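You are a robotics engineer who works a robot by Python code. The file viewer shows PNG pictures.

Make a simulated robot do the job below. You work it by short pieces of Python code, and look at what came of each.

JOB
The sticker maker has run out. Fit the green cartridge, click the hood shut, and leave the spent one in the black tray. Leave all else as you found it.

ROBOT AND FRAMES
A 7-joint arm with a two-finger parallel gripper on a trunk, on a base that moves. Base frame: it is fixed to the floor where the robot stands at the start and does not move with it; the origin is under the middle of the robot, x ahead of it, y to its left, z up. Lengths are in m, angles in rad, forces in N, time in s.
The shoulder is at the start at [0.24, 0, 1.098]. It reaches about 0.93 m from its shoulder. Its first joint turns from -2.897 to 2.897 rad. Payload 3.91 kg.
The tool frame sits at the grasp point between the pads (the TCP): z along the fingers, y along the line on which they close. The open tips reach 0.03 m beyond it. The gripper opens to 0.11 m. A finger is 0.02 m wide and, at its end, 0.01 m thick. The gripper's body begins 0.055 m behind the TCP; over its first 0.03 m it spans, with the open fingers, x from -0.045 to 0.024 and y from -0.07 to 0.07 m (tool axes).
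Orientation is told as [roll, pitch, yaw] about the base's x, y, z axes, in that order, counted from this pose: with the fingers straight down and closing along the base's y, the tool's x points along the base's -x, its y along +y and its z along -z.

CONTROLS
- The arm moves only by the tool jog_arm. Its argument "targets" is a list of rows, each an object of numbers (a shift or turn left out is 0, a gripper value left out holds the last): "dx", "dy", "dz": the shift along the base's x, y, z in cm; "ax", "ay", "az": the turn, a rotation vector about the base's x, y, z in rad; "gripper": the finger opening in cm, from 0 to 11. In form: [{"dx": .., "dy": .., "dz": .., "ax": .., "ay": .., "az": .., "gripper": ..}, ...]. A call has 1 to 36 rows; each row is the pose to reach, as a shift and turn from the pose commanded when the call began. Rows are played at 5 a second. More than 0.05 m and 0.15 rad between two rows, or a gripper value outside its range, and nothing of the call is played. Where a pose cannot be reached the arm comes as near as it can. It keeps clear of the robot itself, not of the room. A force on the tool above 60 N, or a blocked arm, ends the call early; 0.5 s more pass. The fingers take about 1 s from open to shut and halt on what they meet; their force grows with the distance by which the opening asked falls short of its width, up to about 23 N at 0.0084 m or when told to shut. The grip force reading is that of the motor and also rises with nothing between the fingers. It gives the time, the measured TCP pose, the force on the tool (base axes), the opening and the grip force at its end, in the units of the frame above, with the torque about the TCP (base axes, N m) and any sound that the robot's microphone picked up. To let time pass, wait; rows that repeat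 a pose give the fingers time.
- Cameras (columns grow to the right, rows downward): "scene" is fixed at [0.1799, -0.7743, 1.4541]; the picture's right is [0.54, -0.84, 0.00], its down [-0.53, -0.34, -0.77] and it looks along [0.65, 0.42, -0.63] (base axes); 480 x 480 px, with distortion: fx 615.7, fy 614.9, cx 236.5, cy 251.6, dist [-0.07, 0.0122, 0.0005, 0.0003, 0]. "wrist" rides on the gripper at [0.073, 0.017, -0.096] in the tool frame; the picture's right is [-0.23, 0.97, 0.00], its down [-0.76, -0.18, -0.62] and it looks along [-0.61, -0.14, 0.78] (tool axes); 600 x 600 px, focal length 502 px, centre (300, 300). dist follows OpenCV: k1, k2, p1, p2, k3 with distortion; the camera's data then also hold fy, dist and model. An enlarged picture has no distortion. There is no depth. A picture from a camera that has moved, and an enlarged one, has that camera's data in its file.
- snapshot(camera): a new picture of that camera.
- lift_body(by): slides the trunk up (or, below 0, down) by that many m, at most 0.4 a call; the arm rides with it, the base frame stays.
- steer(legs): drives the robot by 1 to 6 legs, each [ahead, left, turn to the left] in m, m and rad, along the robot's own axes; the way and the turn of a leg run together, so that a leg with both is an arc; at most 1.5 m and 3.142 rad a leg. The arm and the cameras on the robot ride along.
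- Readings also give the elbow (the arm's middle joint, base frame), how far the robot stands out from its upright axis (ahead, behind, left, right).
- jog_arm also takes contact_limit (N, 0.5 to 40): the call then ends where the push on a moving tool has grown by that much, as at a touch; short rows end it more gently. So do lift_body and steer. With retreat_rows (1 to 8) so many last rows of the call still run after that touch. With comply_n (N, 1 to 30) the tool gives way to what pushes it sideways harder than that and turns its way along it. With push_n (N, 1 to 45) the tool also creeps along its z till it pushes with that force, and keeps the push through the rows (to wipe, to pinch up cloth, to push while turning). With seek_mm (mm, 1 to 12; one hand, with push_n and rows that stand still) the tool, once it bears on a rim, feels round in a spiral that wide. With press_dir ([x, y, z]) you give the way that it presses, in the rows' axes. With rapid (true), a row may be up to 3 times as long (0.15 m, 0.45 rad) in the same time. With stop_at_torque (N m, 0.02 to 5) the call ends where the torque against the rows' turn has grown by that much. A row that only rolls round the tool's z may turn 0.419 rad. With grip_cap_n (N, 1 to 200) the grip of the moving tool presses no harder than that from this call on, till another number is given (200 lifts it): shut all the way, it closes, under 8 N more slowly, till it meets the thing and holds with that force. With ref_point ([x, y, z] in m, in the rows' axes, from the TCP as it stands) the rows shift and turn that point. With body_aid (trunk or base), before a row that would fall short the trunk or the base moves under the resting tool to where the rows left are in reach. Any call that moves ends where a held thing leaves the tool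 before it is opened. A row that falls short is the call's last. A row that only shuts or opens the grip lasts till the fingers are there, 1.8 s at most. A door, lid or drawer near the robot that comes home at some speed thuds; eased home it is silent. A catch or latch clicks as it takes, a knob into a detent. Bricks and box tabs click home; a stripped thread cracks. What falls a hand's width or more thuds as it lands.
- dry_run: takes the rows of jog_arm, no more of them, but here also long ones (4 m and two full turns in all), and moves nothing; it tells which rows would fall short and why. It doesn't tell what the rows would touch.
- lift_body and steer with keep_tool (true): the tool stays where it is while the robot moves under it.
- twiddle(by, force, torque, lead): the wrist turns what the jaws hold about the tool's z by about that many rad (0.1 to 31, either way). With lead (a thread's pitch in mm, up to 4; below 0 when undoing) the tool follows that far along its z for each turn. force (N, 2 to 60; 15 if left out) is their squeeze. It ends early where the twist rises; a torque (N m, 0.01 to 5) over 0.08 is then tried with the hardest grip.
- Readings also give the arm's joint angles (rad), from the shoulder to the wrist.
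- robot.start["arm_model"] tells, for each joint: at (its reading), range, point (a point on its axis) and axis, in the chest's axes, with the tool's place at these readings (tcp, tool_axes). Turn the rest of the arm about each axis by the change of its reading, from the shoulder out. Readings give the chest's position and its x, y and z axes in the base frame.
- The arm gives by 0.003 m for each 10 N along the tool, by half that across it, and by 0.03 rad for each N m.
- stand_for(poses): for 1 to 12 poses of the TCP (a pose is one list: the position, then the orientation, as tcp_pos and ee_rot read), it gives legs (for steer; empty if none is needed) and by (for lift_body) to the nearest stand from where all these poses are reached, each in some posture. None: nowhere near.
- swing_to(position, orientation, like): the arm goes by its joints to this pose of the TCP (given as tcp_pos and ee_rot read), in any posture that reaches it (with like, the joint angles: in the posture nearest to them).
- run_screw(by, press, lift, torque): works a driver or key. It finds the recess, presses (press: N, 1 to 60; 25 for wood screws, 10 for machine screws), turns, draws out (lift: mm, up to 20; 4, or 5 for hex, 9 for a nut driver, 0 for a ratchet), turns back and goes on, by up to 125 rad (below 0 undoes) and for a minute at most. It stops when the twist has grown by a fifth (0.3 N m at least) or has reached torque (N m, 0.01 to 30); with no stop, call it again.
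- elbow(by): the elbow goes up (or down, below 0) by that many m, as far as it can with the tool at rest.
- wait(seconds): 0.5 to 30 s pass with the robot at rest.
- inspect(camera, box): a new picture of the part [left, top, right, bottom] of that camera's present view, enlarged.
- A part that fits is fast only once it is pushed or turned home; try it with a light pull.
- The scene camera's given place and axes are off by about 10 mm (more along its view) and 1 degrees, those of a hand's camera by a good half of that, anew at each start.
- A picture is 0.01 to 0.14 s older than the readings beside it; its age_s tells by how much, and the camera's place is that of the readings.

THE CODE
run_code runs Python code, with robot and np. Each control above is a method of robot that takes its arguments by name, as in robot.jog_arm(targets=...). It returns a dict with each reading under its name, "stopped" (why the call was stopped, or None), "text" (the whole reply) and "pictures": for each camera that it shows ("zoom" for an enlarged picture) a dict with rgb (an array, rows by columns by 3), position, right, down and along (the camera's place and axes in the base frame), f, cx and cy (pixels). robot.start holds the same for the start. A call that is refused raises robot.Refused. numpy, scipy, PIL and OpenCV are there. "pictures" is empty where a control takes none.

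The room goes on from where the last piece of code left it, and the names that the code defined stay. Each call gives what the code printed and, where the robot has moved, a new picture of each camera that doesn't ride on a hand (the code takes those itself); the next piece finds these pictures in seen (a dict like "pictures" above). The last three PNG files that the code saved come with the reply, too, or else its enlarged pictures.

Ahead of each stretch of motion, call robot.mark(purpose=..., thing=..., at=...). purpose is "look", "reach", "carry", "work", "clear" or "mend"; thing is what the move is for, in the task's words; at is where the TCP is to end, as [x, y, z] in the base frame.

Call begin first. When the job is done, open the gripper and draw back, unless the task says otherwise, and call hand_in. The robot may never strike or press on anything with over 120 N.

Request:
begin()

```text
The code runs in /workdir/runs/start0.
time: 0.0
tcp_pos: [0.317, -0.4084, 1.0153]
ee_rot: [0.002, 0.0, -0.001]
ft_force: [0.1, 0.5, 0.0]
moment: [-0.02, 0.0, 0.01]
gripper_width: 0.1099
gripper_force: 0.0
joint angles: [0.335, 1.73, 1.333, 2.051, 1.318, 1.703, 0.721]
elbow: [0.5668, -0.1496, 1.1603]
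trunk travel left (down, up): [-0.613, 0.069]
robot x, y, heading: [-0.0032, 0.0056, 0.004]
stands out: [0.632, 0.34, 0.34, 0.479]
chest position: [0.1394, 0.0, 1.098]
chest axes: [[1.0, 0.0, 0.0], [0.0, 1.0, 0.0], [0.0, 0.0, 1.0]]
at 0 s; pictures: scene
```

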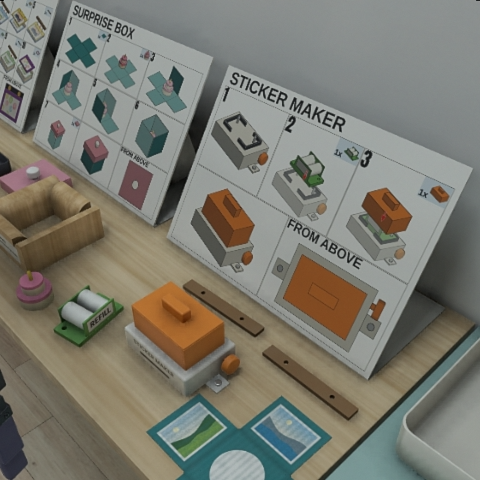

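```python
from PIL import Image
import os
print(robot.start.keys())
print(robot.start['text'])
print(robot.start['arm_model'])
def save(p,name): Image.fromarray(p['rgb']).save(name)
r=robot.inspect(camera='scene',box=[160,60,480,380]); save(r['pictures']['zoom'],'a.png'); print(r['text'], r['pictures']['zoom']['rgb'].shape)
r=robot.inspect(camera='scene',box=[40,250,260,470]); save(r['pictures']['zoom'],'b.png')
r=robot.snapshot(camera='wrist'); save(r['pictures']['wrist'],'c.png'); print({k:v for k,v in r['pictures']['wrist'].items() if k!='rgb'})
```

```text
dict_keys(['stopped', 'text', 'time', 'tcp_pos', 'ee_rot', 'ft_force', 'moment', 'gripper_width', 'gripper_force', 'joint angles', 'elbow', 'trunk travel left (down, up)', 'robot x, y, heading', 'stands out', 'chest position', 'chest axes', 'pictures', 'arm_model'])
time: 0.0
tcp_pos: [0.317, -0.4084, 1.0153]
ee_rot: [0.002, 0.0, -0.001]
ft_force: [0.1, 0.5, 0.0]
moment: [-0.02, 0.0, 0.01]
gripper_width: 0.1099
gripper_force: 0.0
joint angles: [0.335, 1.73, 1.333, 2.051, 1.318, 1.703, 0.721]
elbow: [0.5668, -0.1496, 1.1603]
trunk travel left (down, up): [-0.613, 0.069]
robot x, y, heading: [-0.0032, 0.0056, 0.004]
stands out: [0.632, 0.34, 0.34, 0.479]
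chest position: [0.1394, 0.0, 1.098]
chest axes: [[1.0, 0.0, 0.0], [0.0, 1.0, 0.0], [0.0, 0.0, 1.0]]
{'at': [0.33545, 1.72945, 1.33343, 2.04989, 1.3186, 1.70431, 0.7203], 'range': [[-2.86234, 2.86234], [-1.15192, 2.16421], [-2.56563, 2.56563], [0.03491, 2.56563], [-2.86234, 2.86234], [-2.00713, 2.00713], [-3.00197, 3.00197]], 'point': [[0.1, 0.0, 0.1], [0.1, 0.0, 0.0], [0.2007, -0.0351, 0.0171], [0.4231, -0.149, 0.0651], [0.3607, -0.2492, 0.0891], [0.1784, -0.4092, 0.1217], [0.1784, -0.4092, 0.0517]], 'axis': [[0.0, 0.0, -1.0], [-0.3292, -0.9443, 0.0], [0.9324, -0.3251, 0.158], [0.0677, -0.2726, -0.9598], [-0.7449, -0.6537, 0.1331], [0.6596, -0.7516, -0.0001], [-0.0001, 0.0, -1.0]], 'slides': [False, False, False, False, False, False, False], 'tcp': [0.1784, -0.4092, -0.0833], 'tool_axes': [[-1.0, 0.0, 0.0001], [0.0, 1.0, 0.0], [-0.0001, 0.0, -1.0]]}
1.47 times; it has an f, cx and cy of its own (480, 480, 3)
{'position': array([ 0.2462, -0.3928,  1.111 ]), 'right': array([2.272e-01, 9.738e-01, 9.000e-04]), 'down': array([ 0.7622, -0.1784,  0.6223]), 'along': array([ 0.6062, -0.1408, -0.7827]), 'f': 501.6, 'cx': 300.0, 'cy': 300.0, 'age_s': 0.053}
at 0 s; pictures: a.png, b.png, c.png
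```

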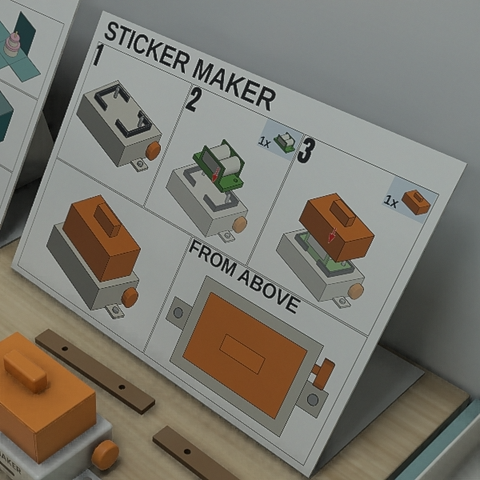

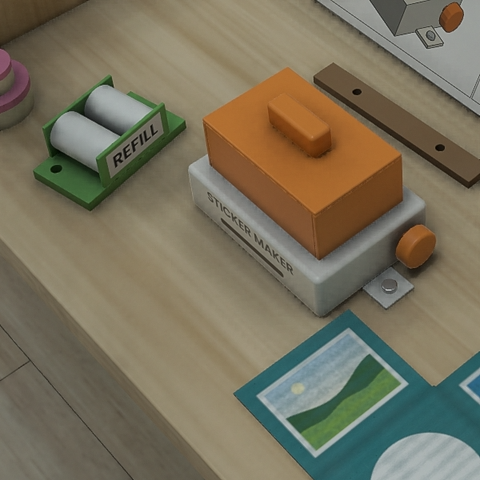

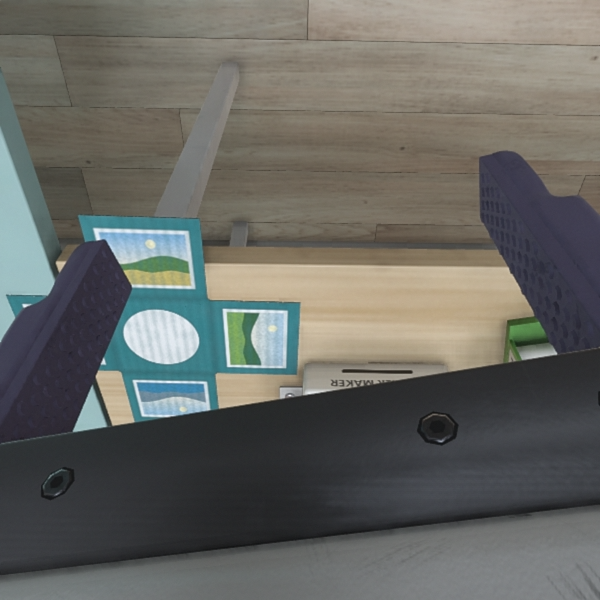

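```python
def zoom(cam,box,name,scale=2):
    r=robot.inspect(camera=cam,box=box); p=r['pictures']['zoom']
    im=Image.fromarray(p['rgb']); 
    if scale!=1: im=im.resize((im.width*scale,im.height*scale),Image.LANCZOS)
    im.save(name); return p
zoom('scene',[200,90,290,180],'a.png')
zoom('scene',[260,135,370,245],'b.png')
zoom('scene',[0,120,160,280],'c.png')
print({k:v for k,v in robot.start['pictures']['scene'].items() if k!='rgb'})
```

```text
{'position': array([ 0.1799, -0.7743,  1.4541]), 'right': array([ 0.5412, -0.8409,  0.    ]), 'down': array([-0.5325, -0.3427, -0.7739]), 'along': array([ 0.6508,  0.4188, -0.6333]), 'f': 615.7, 'cx': 236.5, 'cy': 251.6, 'fy': 614.9, 'dist': array([-0.07  ,  0.0122,  0.0005,  0.0003,  0.    ]), 'model': 'radial', 'age_s': 0.077}
at 0 s; pictures: a.png, b.png, c.png
```

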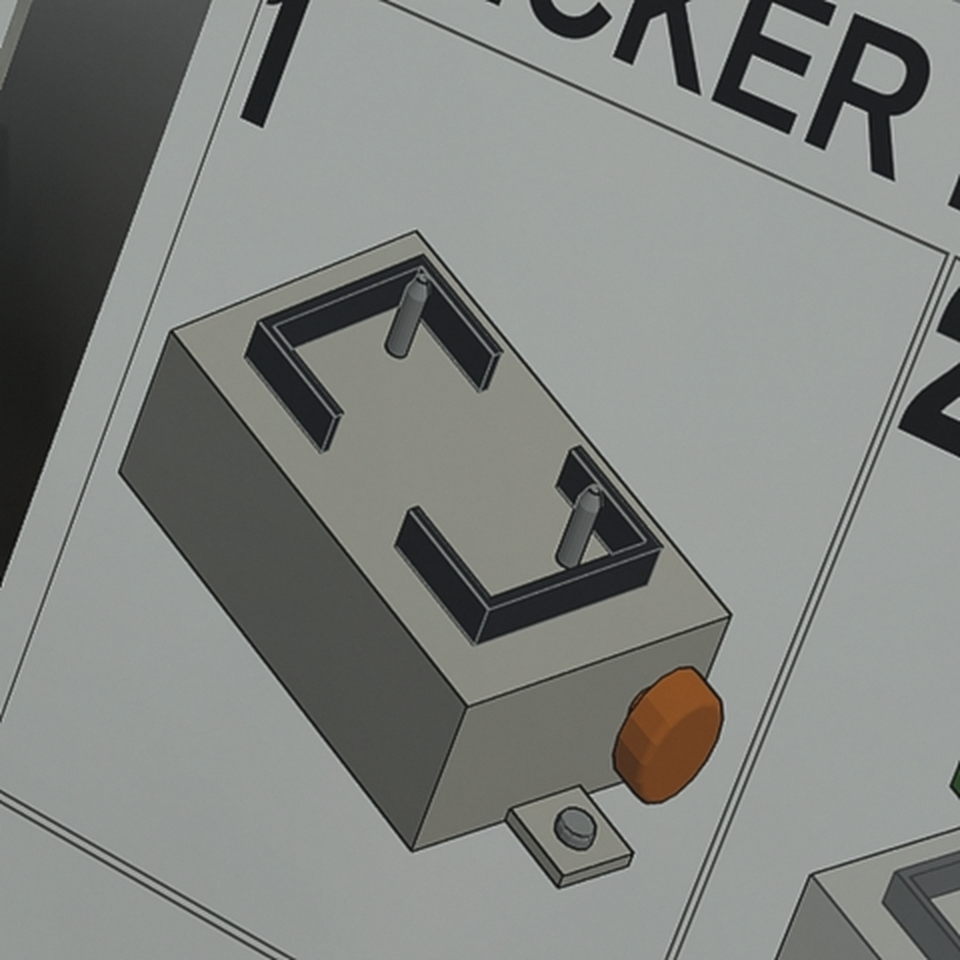

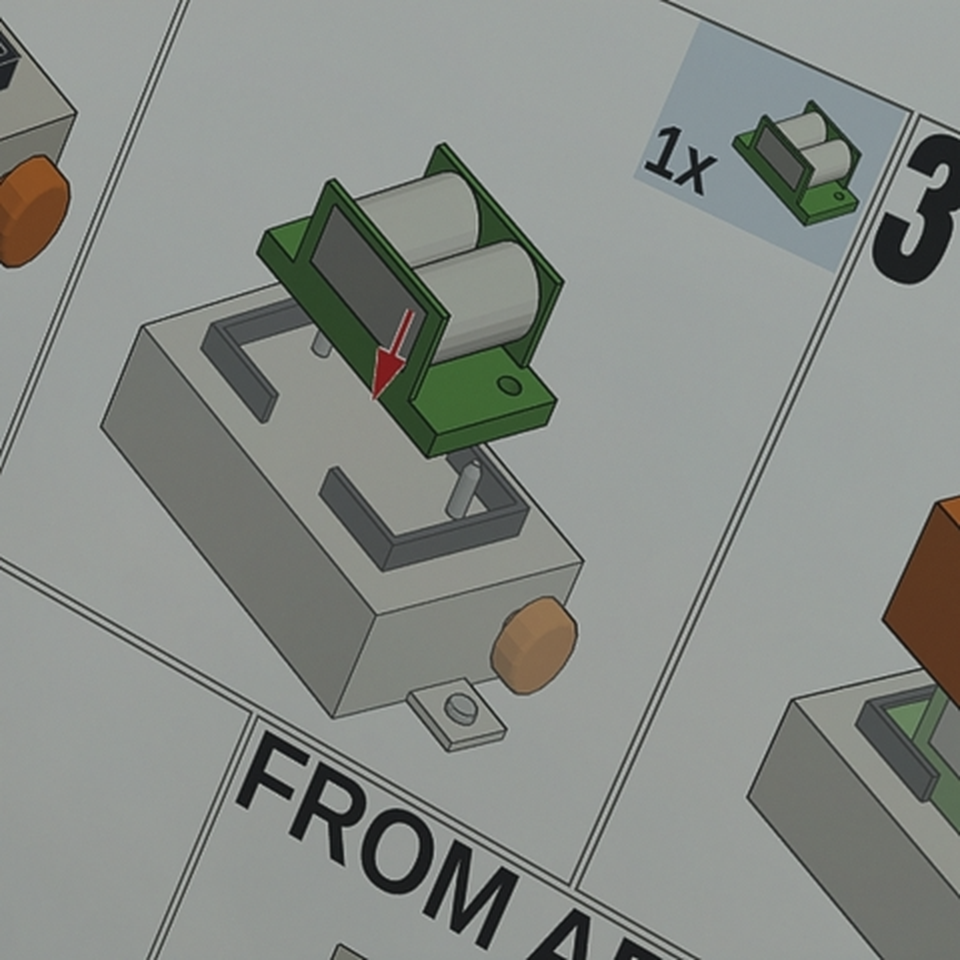

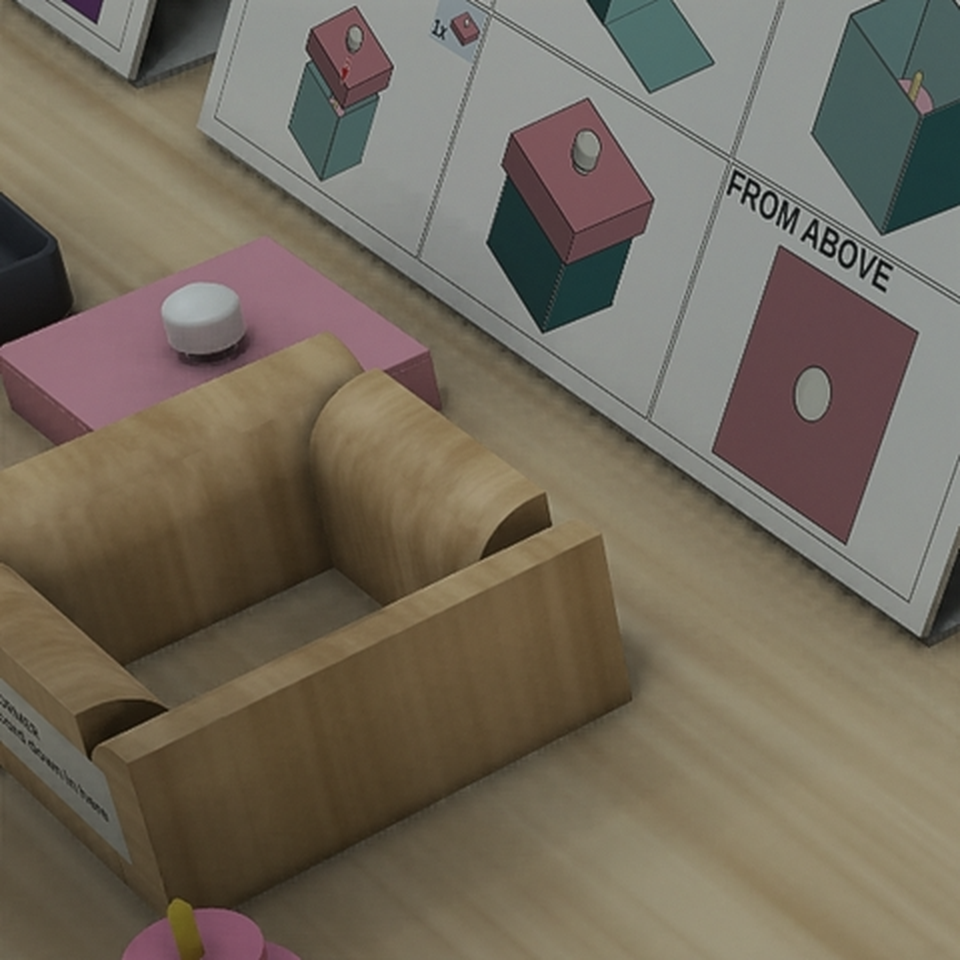

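```python
import cv2
def ray(p,u,v):
    if 'dist' in p and p.get('dist') is not None:
        K=np.array([[p['f'],0,p['cx']],[0,p.get('fy',p['f']),p['cy']],[0,0,1]])
        x,y=cv2.undistortPoints(np.array([[[u,v]]],float),K,np.array(p['dist'])).ravel()
    else:
        x=(u-p['cx'])/p['f']; y=(v-p['cy'])/p.get('fy',p['f'])
    d=x*np.array(p['right'])+y*np.array(p['down'])+np.array(p['along'])
    return np.array(p['position']),d/np.linalg.norm(d)
def onz(p,u,v,z):
    o,d=ray(p,u,v); return o+d*(z-o[2])/d[2]
def tri(*obs):
    A=np.zeros((3,3));b=np.zeros(3);R=[]
    for p,u,v in obs:
        o,d=ray(p,u,v);M=np.eye(3)-np.outer(d,d);A+=M;b+=M@o;R.append((o,M))
    X=np.linalg.solve(A,b); return X,[round(float(np.linalg.norm(M@(X-o))),4) for o,M in R]
def proj(p,X):
    d=np.array(X)-p['position']; z=d@p['along']; x=d@p['right']/z; y=d@p['down']/z
    if 'dist' in p and p.get('dist') is not None:
        k1,k2,p1,p2,k3=p['dist'];r2=x*x+y*y;s=1+k1*r2+k2*r2*r2
        x,y=x*s+2*p1*x*y+p2*(r2+2*x*x),y*s+p1*(r2+2*y*y)+2*p2*x*y
    return np.array([p['cx']+p['f']*x,p['cy']+p.get('fy',p['f'])*y])
np.set_printoptions(precision=4,suppress=True)
zs1=zoom('scene',[115,270,255,410],'a.png')
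zs2=zoom('scene',[45,265,135,355],'b.png')
zw1=zoom('wrist',[190,200,490,500],'c.png')
for z in (zs1,zs2,zw1): print({k:v for k,v in z.items() if k!='rgb'}, z['rgb'].shape)
```

```text
{'position': array([ 0.1799, -0.7743,  1.4541]), 'right': array([ 0.5412, -0.8409,  0.    ]), 'down': array([-0.5325, -0.3427, -0.7739]), 'along': array([ 0.6508,  0.4188, -0.6333]), 'f': 2091.4, 'cx': 416.3, 'cy': -62.6, 'age_s': 0.077} (480, 480, 3)
{'position': array([ 0.1799, -0.7743,  1.4541]), 'right': array([ 0.5412, -0.8409,  0.    ]), 'down': array([-0.5325, -0.3427, -0.7739]), 'along': array([ 0.6508,  0.4188, -0.6333]), 'f': 3230.3, 'cx': 1013.5, 'cy': -69.1, 'age_s': 0.077} (480, 480, 3)
{'position': array([ 0.2462, -0.3928,  1.111 ]), 'right': array([0.2272, 0.9738, 0.0009]), 'down': array([ 0.7622, -0.1784,  0.6223]), 'along': array([ 0.6062, -0.1408, -0.7827]), 'f': 1003.1, 'cx': 220.0, 'cy': 200.0, 'age_s': 0.053} (600, 600, 3)
at 0 s; pictures: a.png, b.png, c.png
```

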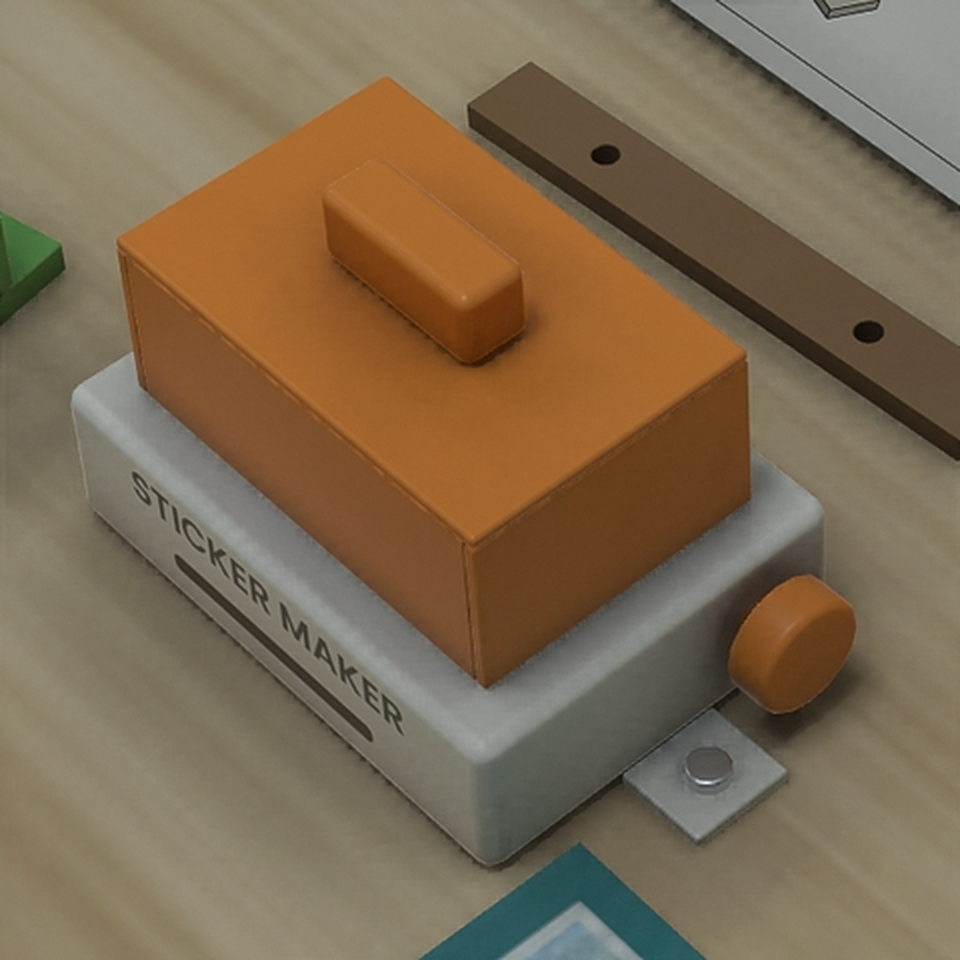

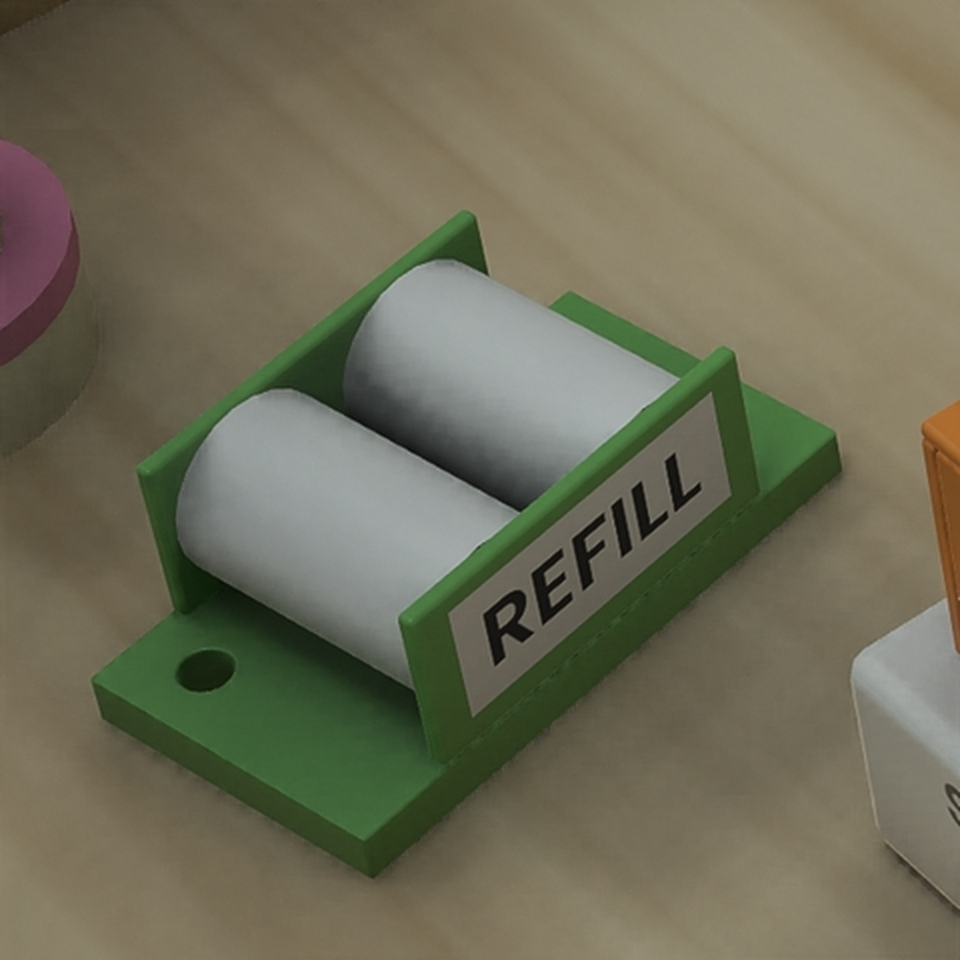

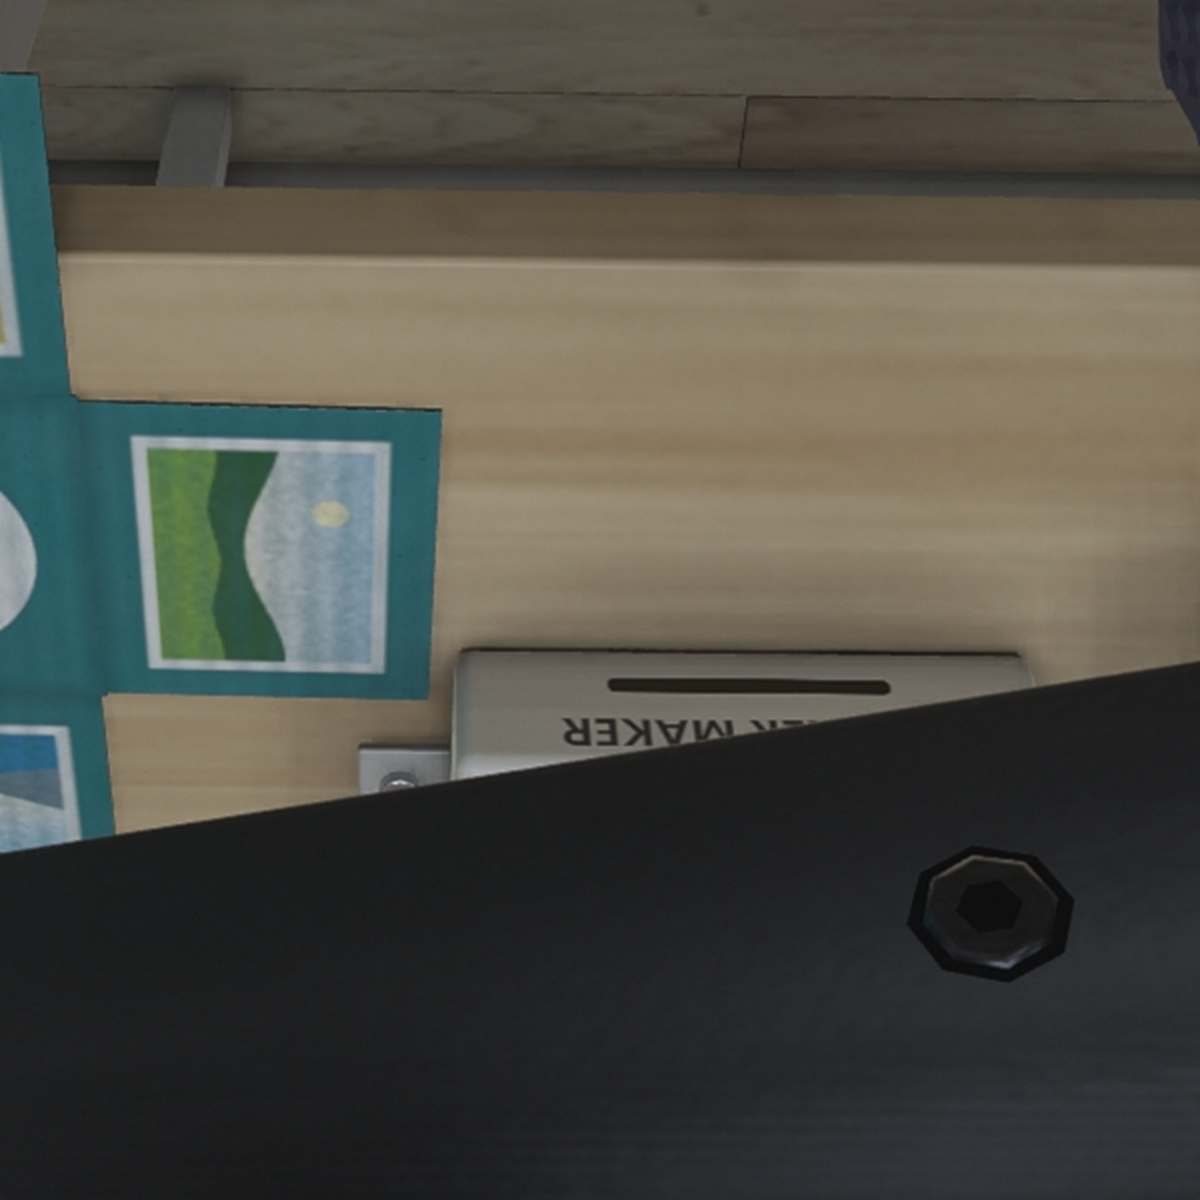

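```python
def h(p,u,v): return (p,(u+.5)/2-.5,(v+.5)/2-.5)
for a,b in [((581,843),(429,699)),((178,558),(885,688)),((370,737),(613,685)),((697,841),(360,745))]:
    print(tri(h(zs1,*a),h(zw1,*b)))
```

```text
(array([ 0.5683, -0.4675,  0.808 ]), [0.0051, 0.0051])
(array([ 0.5716, -0.3692,  0.8235]), [0.006, 0.006])
(array([ 0.5594, -0.4255,  0.8207]), [0.0049, 0.0049])
(array([ 0.58 , -0.486,  0.808]), [0.0056, 0.0056])
at 0 s; pictures: none, as the robot has not moved
```

```python
S=robot.start['pictures']['scene']
zt=0.806
def vert(p,lo,hi,z0):
    X=onz(*h(p,*lo),z0); o,d=ray(*h(p,*hi))
    t=((X-o)[:2]@d[:2])/(d[:2]@d[:2]); return X,(o+t*d)
print('base',vert(zs1,(491,868),(485,750),zt))
zb=vert(zs1,(491,868),(485,750),zt)[1][2]
print('hood',vert(zs1,(485,688),(474,541),zb)); zh=vert(zs1,(485,688),(474,541),zb)[1][2]
C=np.array([onz(*h(zs1,*q),zh) for q in [(474,541),(747,356),(387,76),(117,242)]]);print(C,C.mean(0))
for i in range(4):
    d=C[(i+1)%4]-C[i];print(np.linalg.norm(d),np.degrees(np.arctan2(d[1],d[0])))
print('handle',vert(zs1,(470,366),(464,300),zh)); zk=vert(zs1,(470,366),(464,300),zh)[1][2]
K=np.array([onz(*h(zs1,*q),zk) for q in [(464,305),(526,263),(380,155),(320,193)]]);print(K,K.mean(0))
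print('cart',vert(zs2,(373,878),(366,838),zt)); zc=vert(zs2,(373,878),(366,838),zt)[1][2]
G=np.array([onz(*h(zs2,*q),zc) for q in [(366,838),(836,433),(570,291),(92,680)]]);print(G,G.mean(0))
for i in range(4):
    d=G[(i+1)%4]-G[i];print(np.linalg.norm(d),np.degrees(np.arctan2(d[1],d[0])))
print(vert(zs2,(443,764),(409,617),zc))
print('hole',onz(*h(zs2,206,670),zc))
for n,q,z in [('tray',(8,160),zt+.025),('board R',(370,378),zt),('board L',(167,240),zt),('board2R',(155,226),zt),('board2L',(34,141),zt),('cake',(36,297),zt),('former',(105,236),zt),('former',(28,272),zt),('strip1',(184,285),zt),('strip1',(260,335),zt),('strip2',(263,353),zt),('edge',(0,302),zt),('edge',(170,470),zt)]:
    print(n,onz(S,*q,z))
```

```text
base (array([ 0.5608, -0.452 ,  0.806 ]), array([ 0.5613, -0.4526,  0.8408]))
hood (array([ 0.573 , -0.4439,  0.8408]), array([ 0.5731, -0.444 ,  0.8816]))
[[ 0.5731 -0.444   0.8816]
 [ 0.6384 -0.4598  0.8816]
 [ 0.6645 -0.3541  0.8816]
 [ 0.5975 -0.3393  0.8816]] [ 0.6184 -0.3993  0.8816]
0.06719544757879856 -13.630579134834756
0.10886258984180888 76.13094540112559
0.06862479357371075 167.5365543536329
0.10746814019706302 -103.11768757227857
handle (array([ 0.6079, -0.4173,  0.8816]), array([ 0.6078, -0.4171,  0.8992]))
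[[ 0.6068 -0.4179  0.8992]
 [ 0.622  -0.4211  0.8992]
 [ 0.6307 -0.3799  0.8992]
 [ 0.616  -0.3767  0.8992]] [ 0.6189 -0.3989  0.8992]
cart (array([ 0.5477, -0.2762,  0.806 ]), array([ 0.548 , -0.2764,  0.8137]))
[[ 0.548  -0.2764  0.8137]
 [ 0.6398 -0.2782  0.8137]
 [ 0.6414 -0.2264  0.8137]
 [ 0.5488 -0.2249  0.8137]] [ 0.5945 -0.2515  0.8137]
0.0918678146600376 -1.1209022921700884
0.05177822623230253 88.30413180398938
0.0925638228439274 179.07075892842832
0.05146628330735473 -90.92507576741274
(array([ 0.5632, -0.2757,  0.8137]), array([ 0.5632, -0.2756,  0.8418]))
hole [ 0.5585 -0.2366  0.8137]
tray [0.8166 0.174  0.831 ]
board R [ 0.7181 -0.6399  0.806 ]
board L [ 0.8081 -0.2293  0.806 ]
board2R [ 0.8283 -0.1871  0.806 ]
board2L [0.9269 0.2263 0.806 ]
cake [ 0.5866 -0.1464  0.806 ]
former [ 0.7591 -0.1324  0.806 ]
former [ 0.6206 -0.0914  0.806 ]
strip1 [ 0.7323 -0.3214  0.806 ]
strip1 [ 0.7058 -0.4758  0.806 ]
strip2 [ 0.679  -0.4968  0.806 ]
edge [ 0.5484 -0.1079  0.806 ]
edge [ 0.4652 -0.4984  0.806 ]
at 0 s; pictures: none, as the robot has not moved
```

```python
from scipy.spatial.transform import Rotation as Rot
th=np.radians(-13.2); e1=np.array([np.cos(th),np.sin(th),0]); e2=np.array([-np.sin(th),np.cos(th),0]); ez=np.array([0,0,1.])
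cur=dict(p=np.array([0.3175,-0.4088,1.015]),yaw=0.0,g=11.0)
def row(p,yaw,g=None):
    d=(np.array(p)-cur['p'])*100
    r=dict(dx=float(d[0]),dy=float(d[1]),dz=float(d[2]),az=float(yaw-cur['yaw']))
    if g is not None: r['gripper']=float(g)
    return r
Y=th-np.pi/2
park=0.75*e1-0.055*e2; print(park)
P=[([0.619,-0.399,0.99],Y),([0.619,-0.399,0.92],Y),([0.619,-0.399,0.99],Y),([park[0],park[1],0.98],Y),([park[0],park[1],0.88],Y),([park[0],park[1],0.98],Y),([0.619,-0.399,0.98],Y),([0.619,-0.399,0.88],Y),([0.619,-0.399,1.0],Y),([0.76,0.25,1.0],th),([0.76,0.25,0.86],th),([0.76,0.25,1.0],th),([0.594,-0.25,0.98],0),([0.594,-0.25,0.85],0),([0.594,-0.25,0.96],0),([0.619,-0.399,0.96],Y),([0.619,-0.399,0.88],Y)]
r=robot.dry_run(targets=[row(*q) for q in P]); print(r['text'])
zw0=zoom('wrist',[0,0,600,600],'a.png')
zs3=zoom('scene',[0,360,120,480],'b.png')
```

```text
[ 0.7176 -0.2248  0.    ]
would fall short: row 1, 2, 3, 4, 5, 6, 7, 8, 9, 10, 11, 12, 16, 17 (row 1: joint 7 at its end (1 is at the shoulder); short by 0.037 m and 0.227 rad; another posture of the arm reaches the last pose; with body_aid the robot looks for a place from which the rows are in reach)
at 0 s; pictures: scene, a.png, b.png
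```

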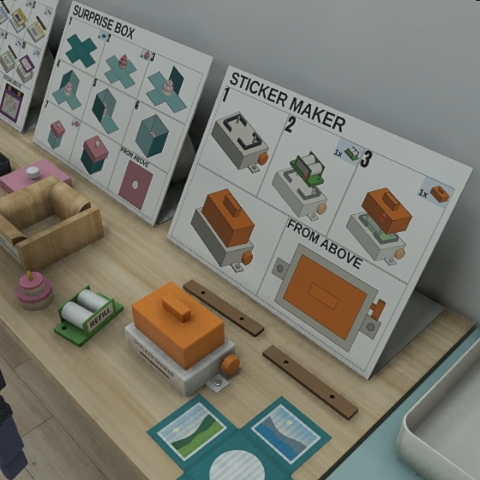

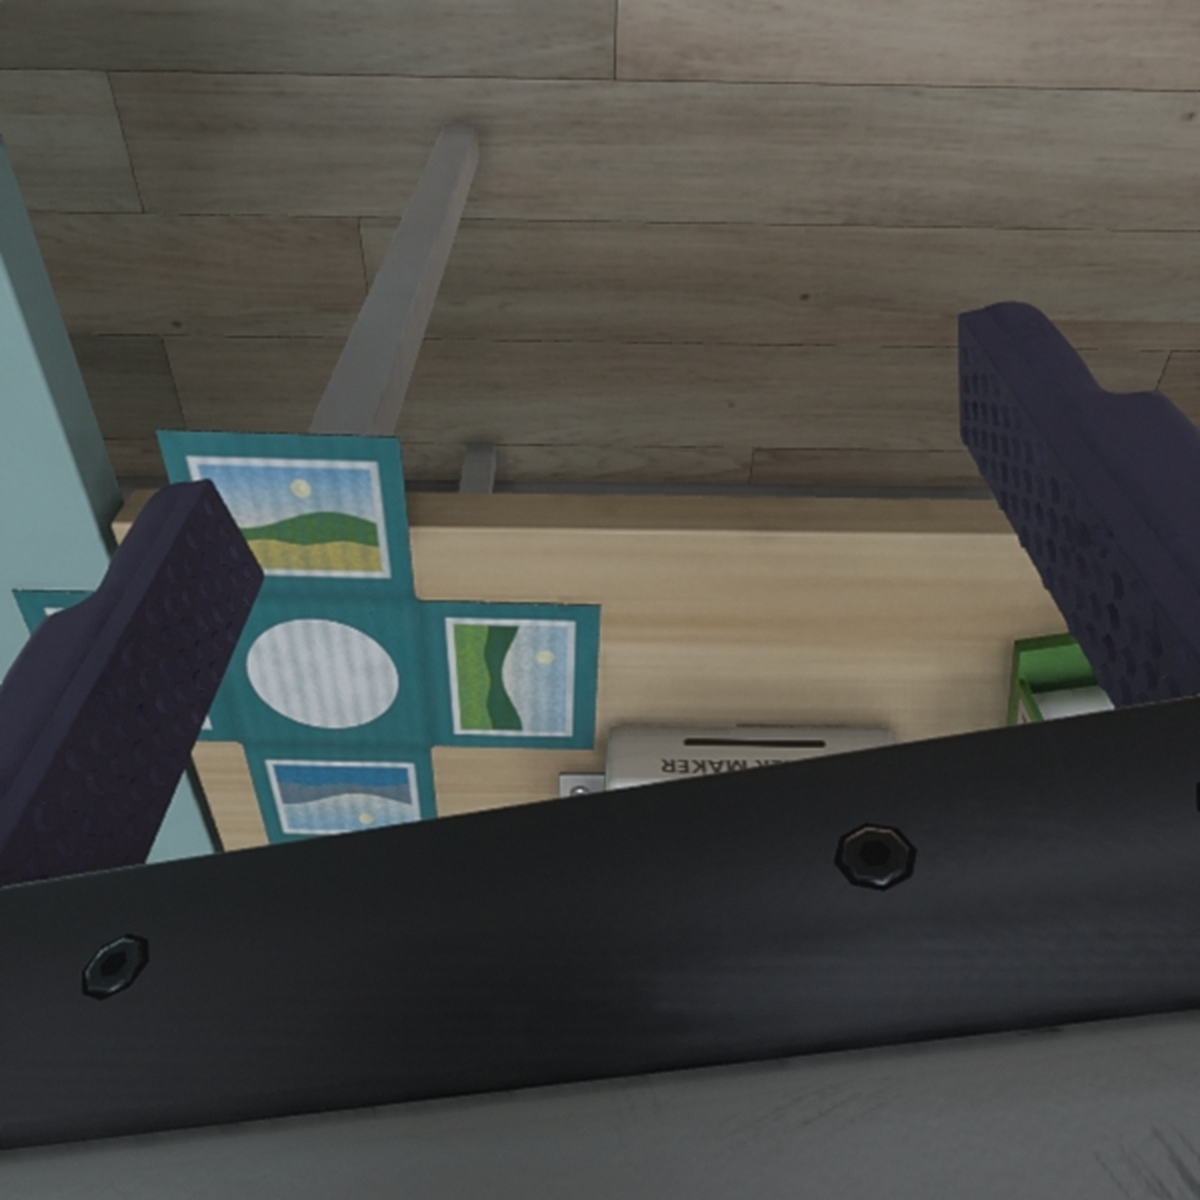

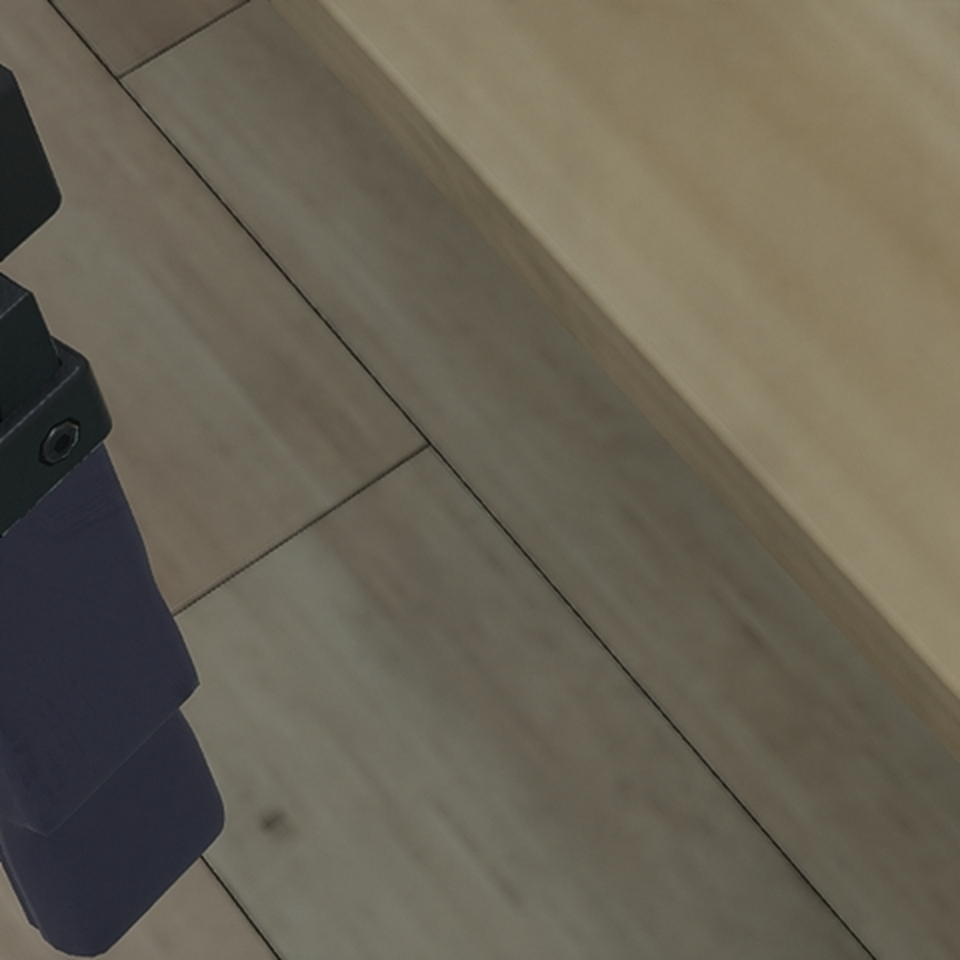

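```python
Y=th+np.pi/2
P=[([0.619,-0.399,0.99],Y),([0.619,-0.399,0.92],Y),([0.619,-0.399,0.99],Y),([park[0],park[1],0.98],Y),([park[0],park[1],0.88],Y),([park[0],park[1],0.98],Y),([0.619,-0.399,0.98],Y),([0.619,-0.399,0.88],Y),([0.619,-0.399,1.0],Y),([0.76,0.25,1.0],Y),([0.76,0.25,0.86],Y),([0.76,0.25,1.0],Y),([0.594,-0.25,0.98],3.12),([0.594,-0.25,0.85],3.12),([0.594,-0.25,0.96],3.12),([0.619,-0.399,0.96],Y),([0.619,-0.399,0.88],Y)]
r=robot.dry_run(targets=[row(*q) for q in P]); print(r['text']); print(r.keys())
# finger tips in wrist picture
tcp0=np.array(robot.start['tcp_pos'])
for q in [(211,480),(264,573),(959,315),(961,438)]:
    o,d=ray(*h(zw0,*q)); y=tcp0[1]+(0.055 if q[0]>600 else -0.055); print(o+d*(y-o[1])/d[1]-tcp0, onz(*h(zw0,*q),tcp0[2]-0.03)-tcp0)
```

```text
every row is in reach
dict_keys(['stopped', 'text', 'every row is in reach', 'pictures'])
[-0.0103 -0.055  -0.026 ] [-0.0083 -0.0573 -0.03  ]
[ 0.0069 -0.055  -0.0264] [ 0.0092 -0.0571 -0.03  ]
[ 0.0011  0.055  -0.0508] [-0.0092  0.0494 -0.03  ]
[ 0.0226  0.055  -0.0505] [ 0.0095  0.0495 -0.03  ]
at 0 s; pictures: scene
```

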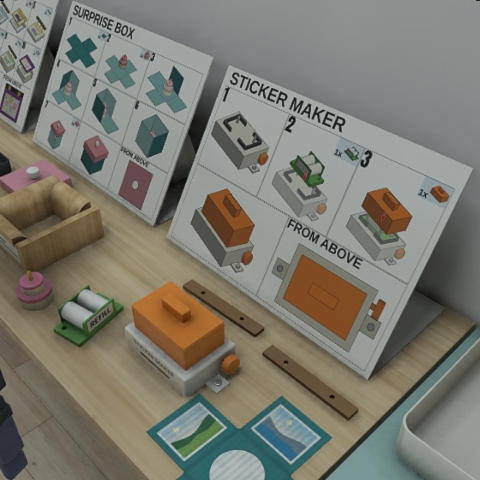

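```python
from scipy.ndimage import gaussian_filter1d
log=[]
def brief(r):
    print({k:r.get(k) for k in ['stopped','time','tcp_pos','ee_rot','ft_force','moment','gripper_width','gripper_force']})
    known=('time','tcp_pos','ee_rot','ft_force','moment','gripper_width','gripper_force','trunk','robot x','stands','chest','elbow')
    for l in r['text'].split('\n'):
        if not l.startswith(known): print('  ',l)
def plan(wps,v=0.035,w=0.125,blend=0.6):
    Q=[np.r_[cur['p'],cur['yaw'],cur['g']]]
    for q in wps:
        Q.append(np.r_[q[0],q[1],q[2] if len(q)>2 and q[2] is not None else Q[-1][4]])
    Q=np.array(Q);D=np.diff(Q,axis=0)
    T=np.r_[0,np.cumsum(np.maximum(np.maximum(np.linalg.norm(D[:,:3],axis=1)/v,abs(D[:,3])/w),1e-3))]
    pad=1.5*blend
    t=np.arange(-4*blend,T[-1]+4*blend,0.02)
    X=gaussian_filter1d(np.array([np.interp(t,T,Q[:,i]) for i in range(5)]).T,blend/0.02,axis=0,mode='nearest')
    n=int(np.ceil(T[-1]+2*pad)); ts=np.linspace(-pad,T[-1]+pad,n+1)[1:]
    R=np.array([np.interp(ts,t,X[:,i]) for i in range(5)]).T; R[-1]=Q[-1]
    return R
def go(wps,v=0.035,w=0.125,blend=0.6,**kw):
    R=plan(wps,v,w,blend); chg=np.ptp(np.r_[R[:,4],cur['g']])>1e-6
    rows=[row(q[:3],q[3],np.clip(q[4],0,11) if chg else None) for q in R]
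    r=robot.jog_arm(targets=rows,**kw); log.append(r); brief(r)
    if r['stopped'] is None: cur.update(p=R[-1,:3].copy(),yaw=R[-1,3],g=R[-1,4])
    else: cur.update(p=np.array(r['tcp_pos']),yaw=r['ee_rot'][2] if abs(R[-1,3]-cur['yaw'])>1e-6 else cur['yaw'])
    return r
robot.mark(purpose='reach',thing='hood',at=[0.619,-0.399,0.98])
r1=go([([0.619,-0.399,0.98],Y,4.5)])
print(r1['pictures'].keys())
w1=zoom('wrist',[0,0,600,600],'a.png'); print({k:v for k,v in w1.items() if k!='rgb'})
```

```text
{'stopped': None, 'time': 3.4, 'tcp_pos': [0.6198, -0.3984, 0.9805], 'ee_rot': [0.002, 0.001, 1.338], 'ft_force': [-0.7, -0.1, 0.1], 'moment': [-0.02, -0.01, 0.01], 'gripper_width': 0.0438, 'gripper_force': 0.0}
   joint angles: [0.01, 1.702, 1.484, 1.576, 1.436, 1.658, 0.204]
   joints allow a turn about the tool's z of: [2.793, -3.316]
dict_keys([])
{'position': array([ 0.5869, -0.4654,  1.0757]), 'right': array([-0.8953,  0.4453,  0.0013]), 'down': array([0.349 , 0.6999, 0.6231]), 'along': array([ 0.2766,  0.5584, -0.7821]), 'f': 501.6, 'cx': 300.0, 'cy': 300.0, 'age_s': 0.05}
at 3 s; pictures: scene, a.png
```

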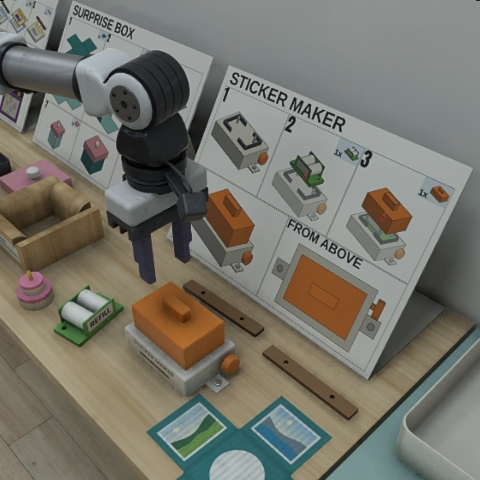

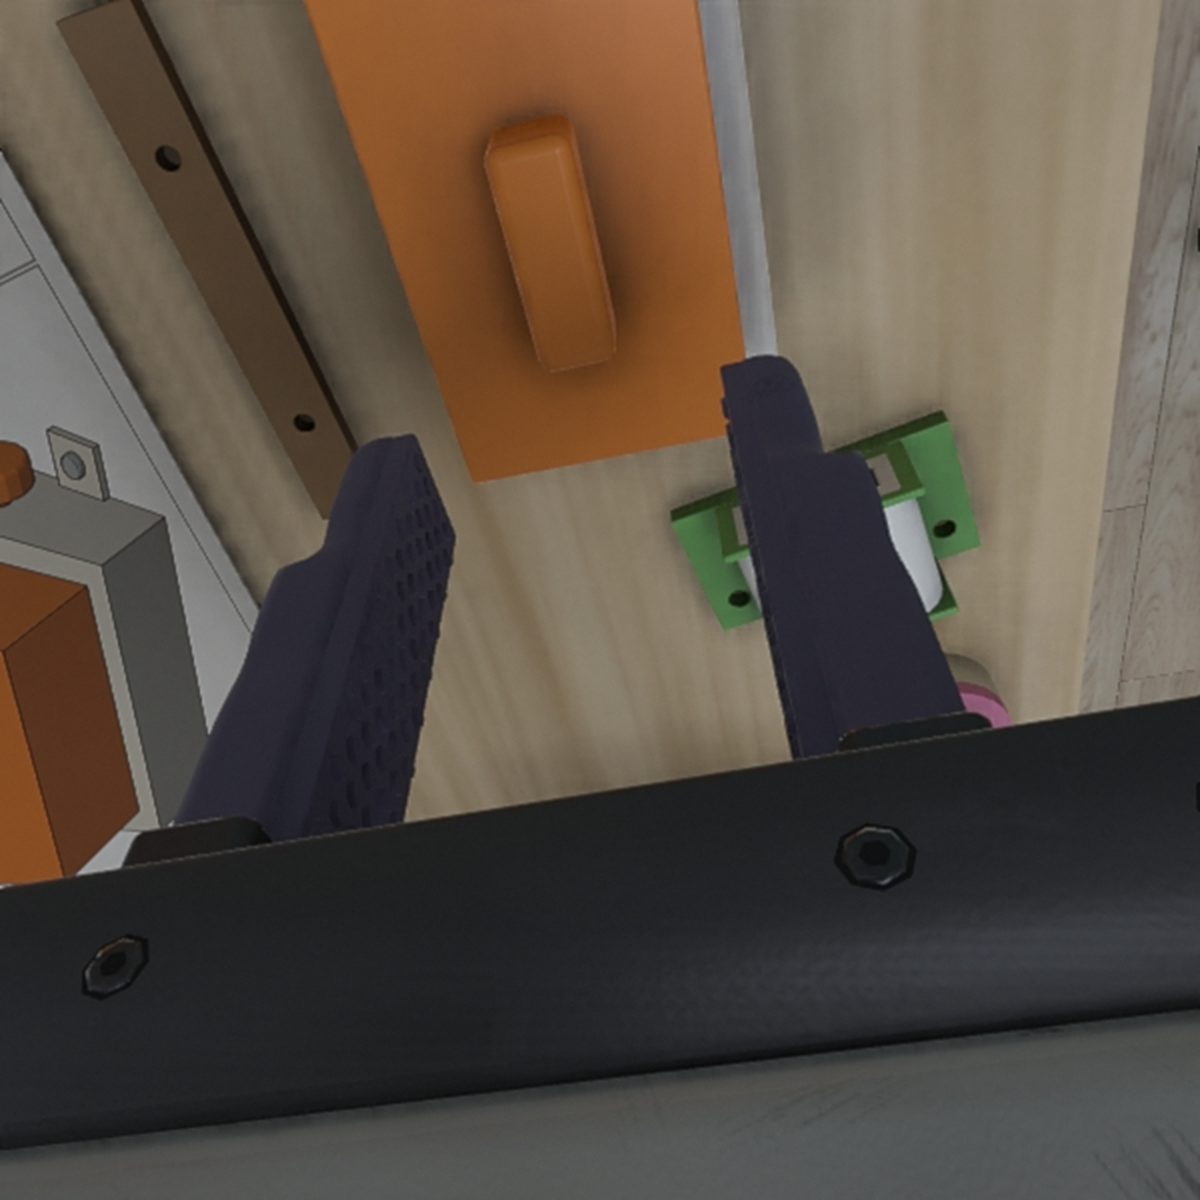

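```python
zs4=zoom('scene',[120,210,200,290],'a.png')
zs5=zoom('scene',[140,370,250,480],'b.png')
w1b=zoom('wrist',[320,160,500,340],'c.png')
```

```text
at 3 s; pictures: a.png, b.png, c.png
```

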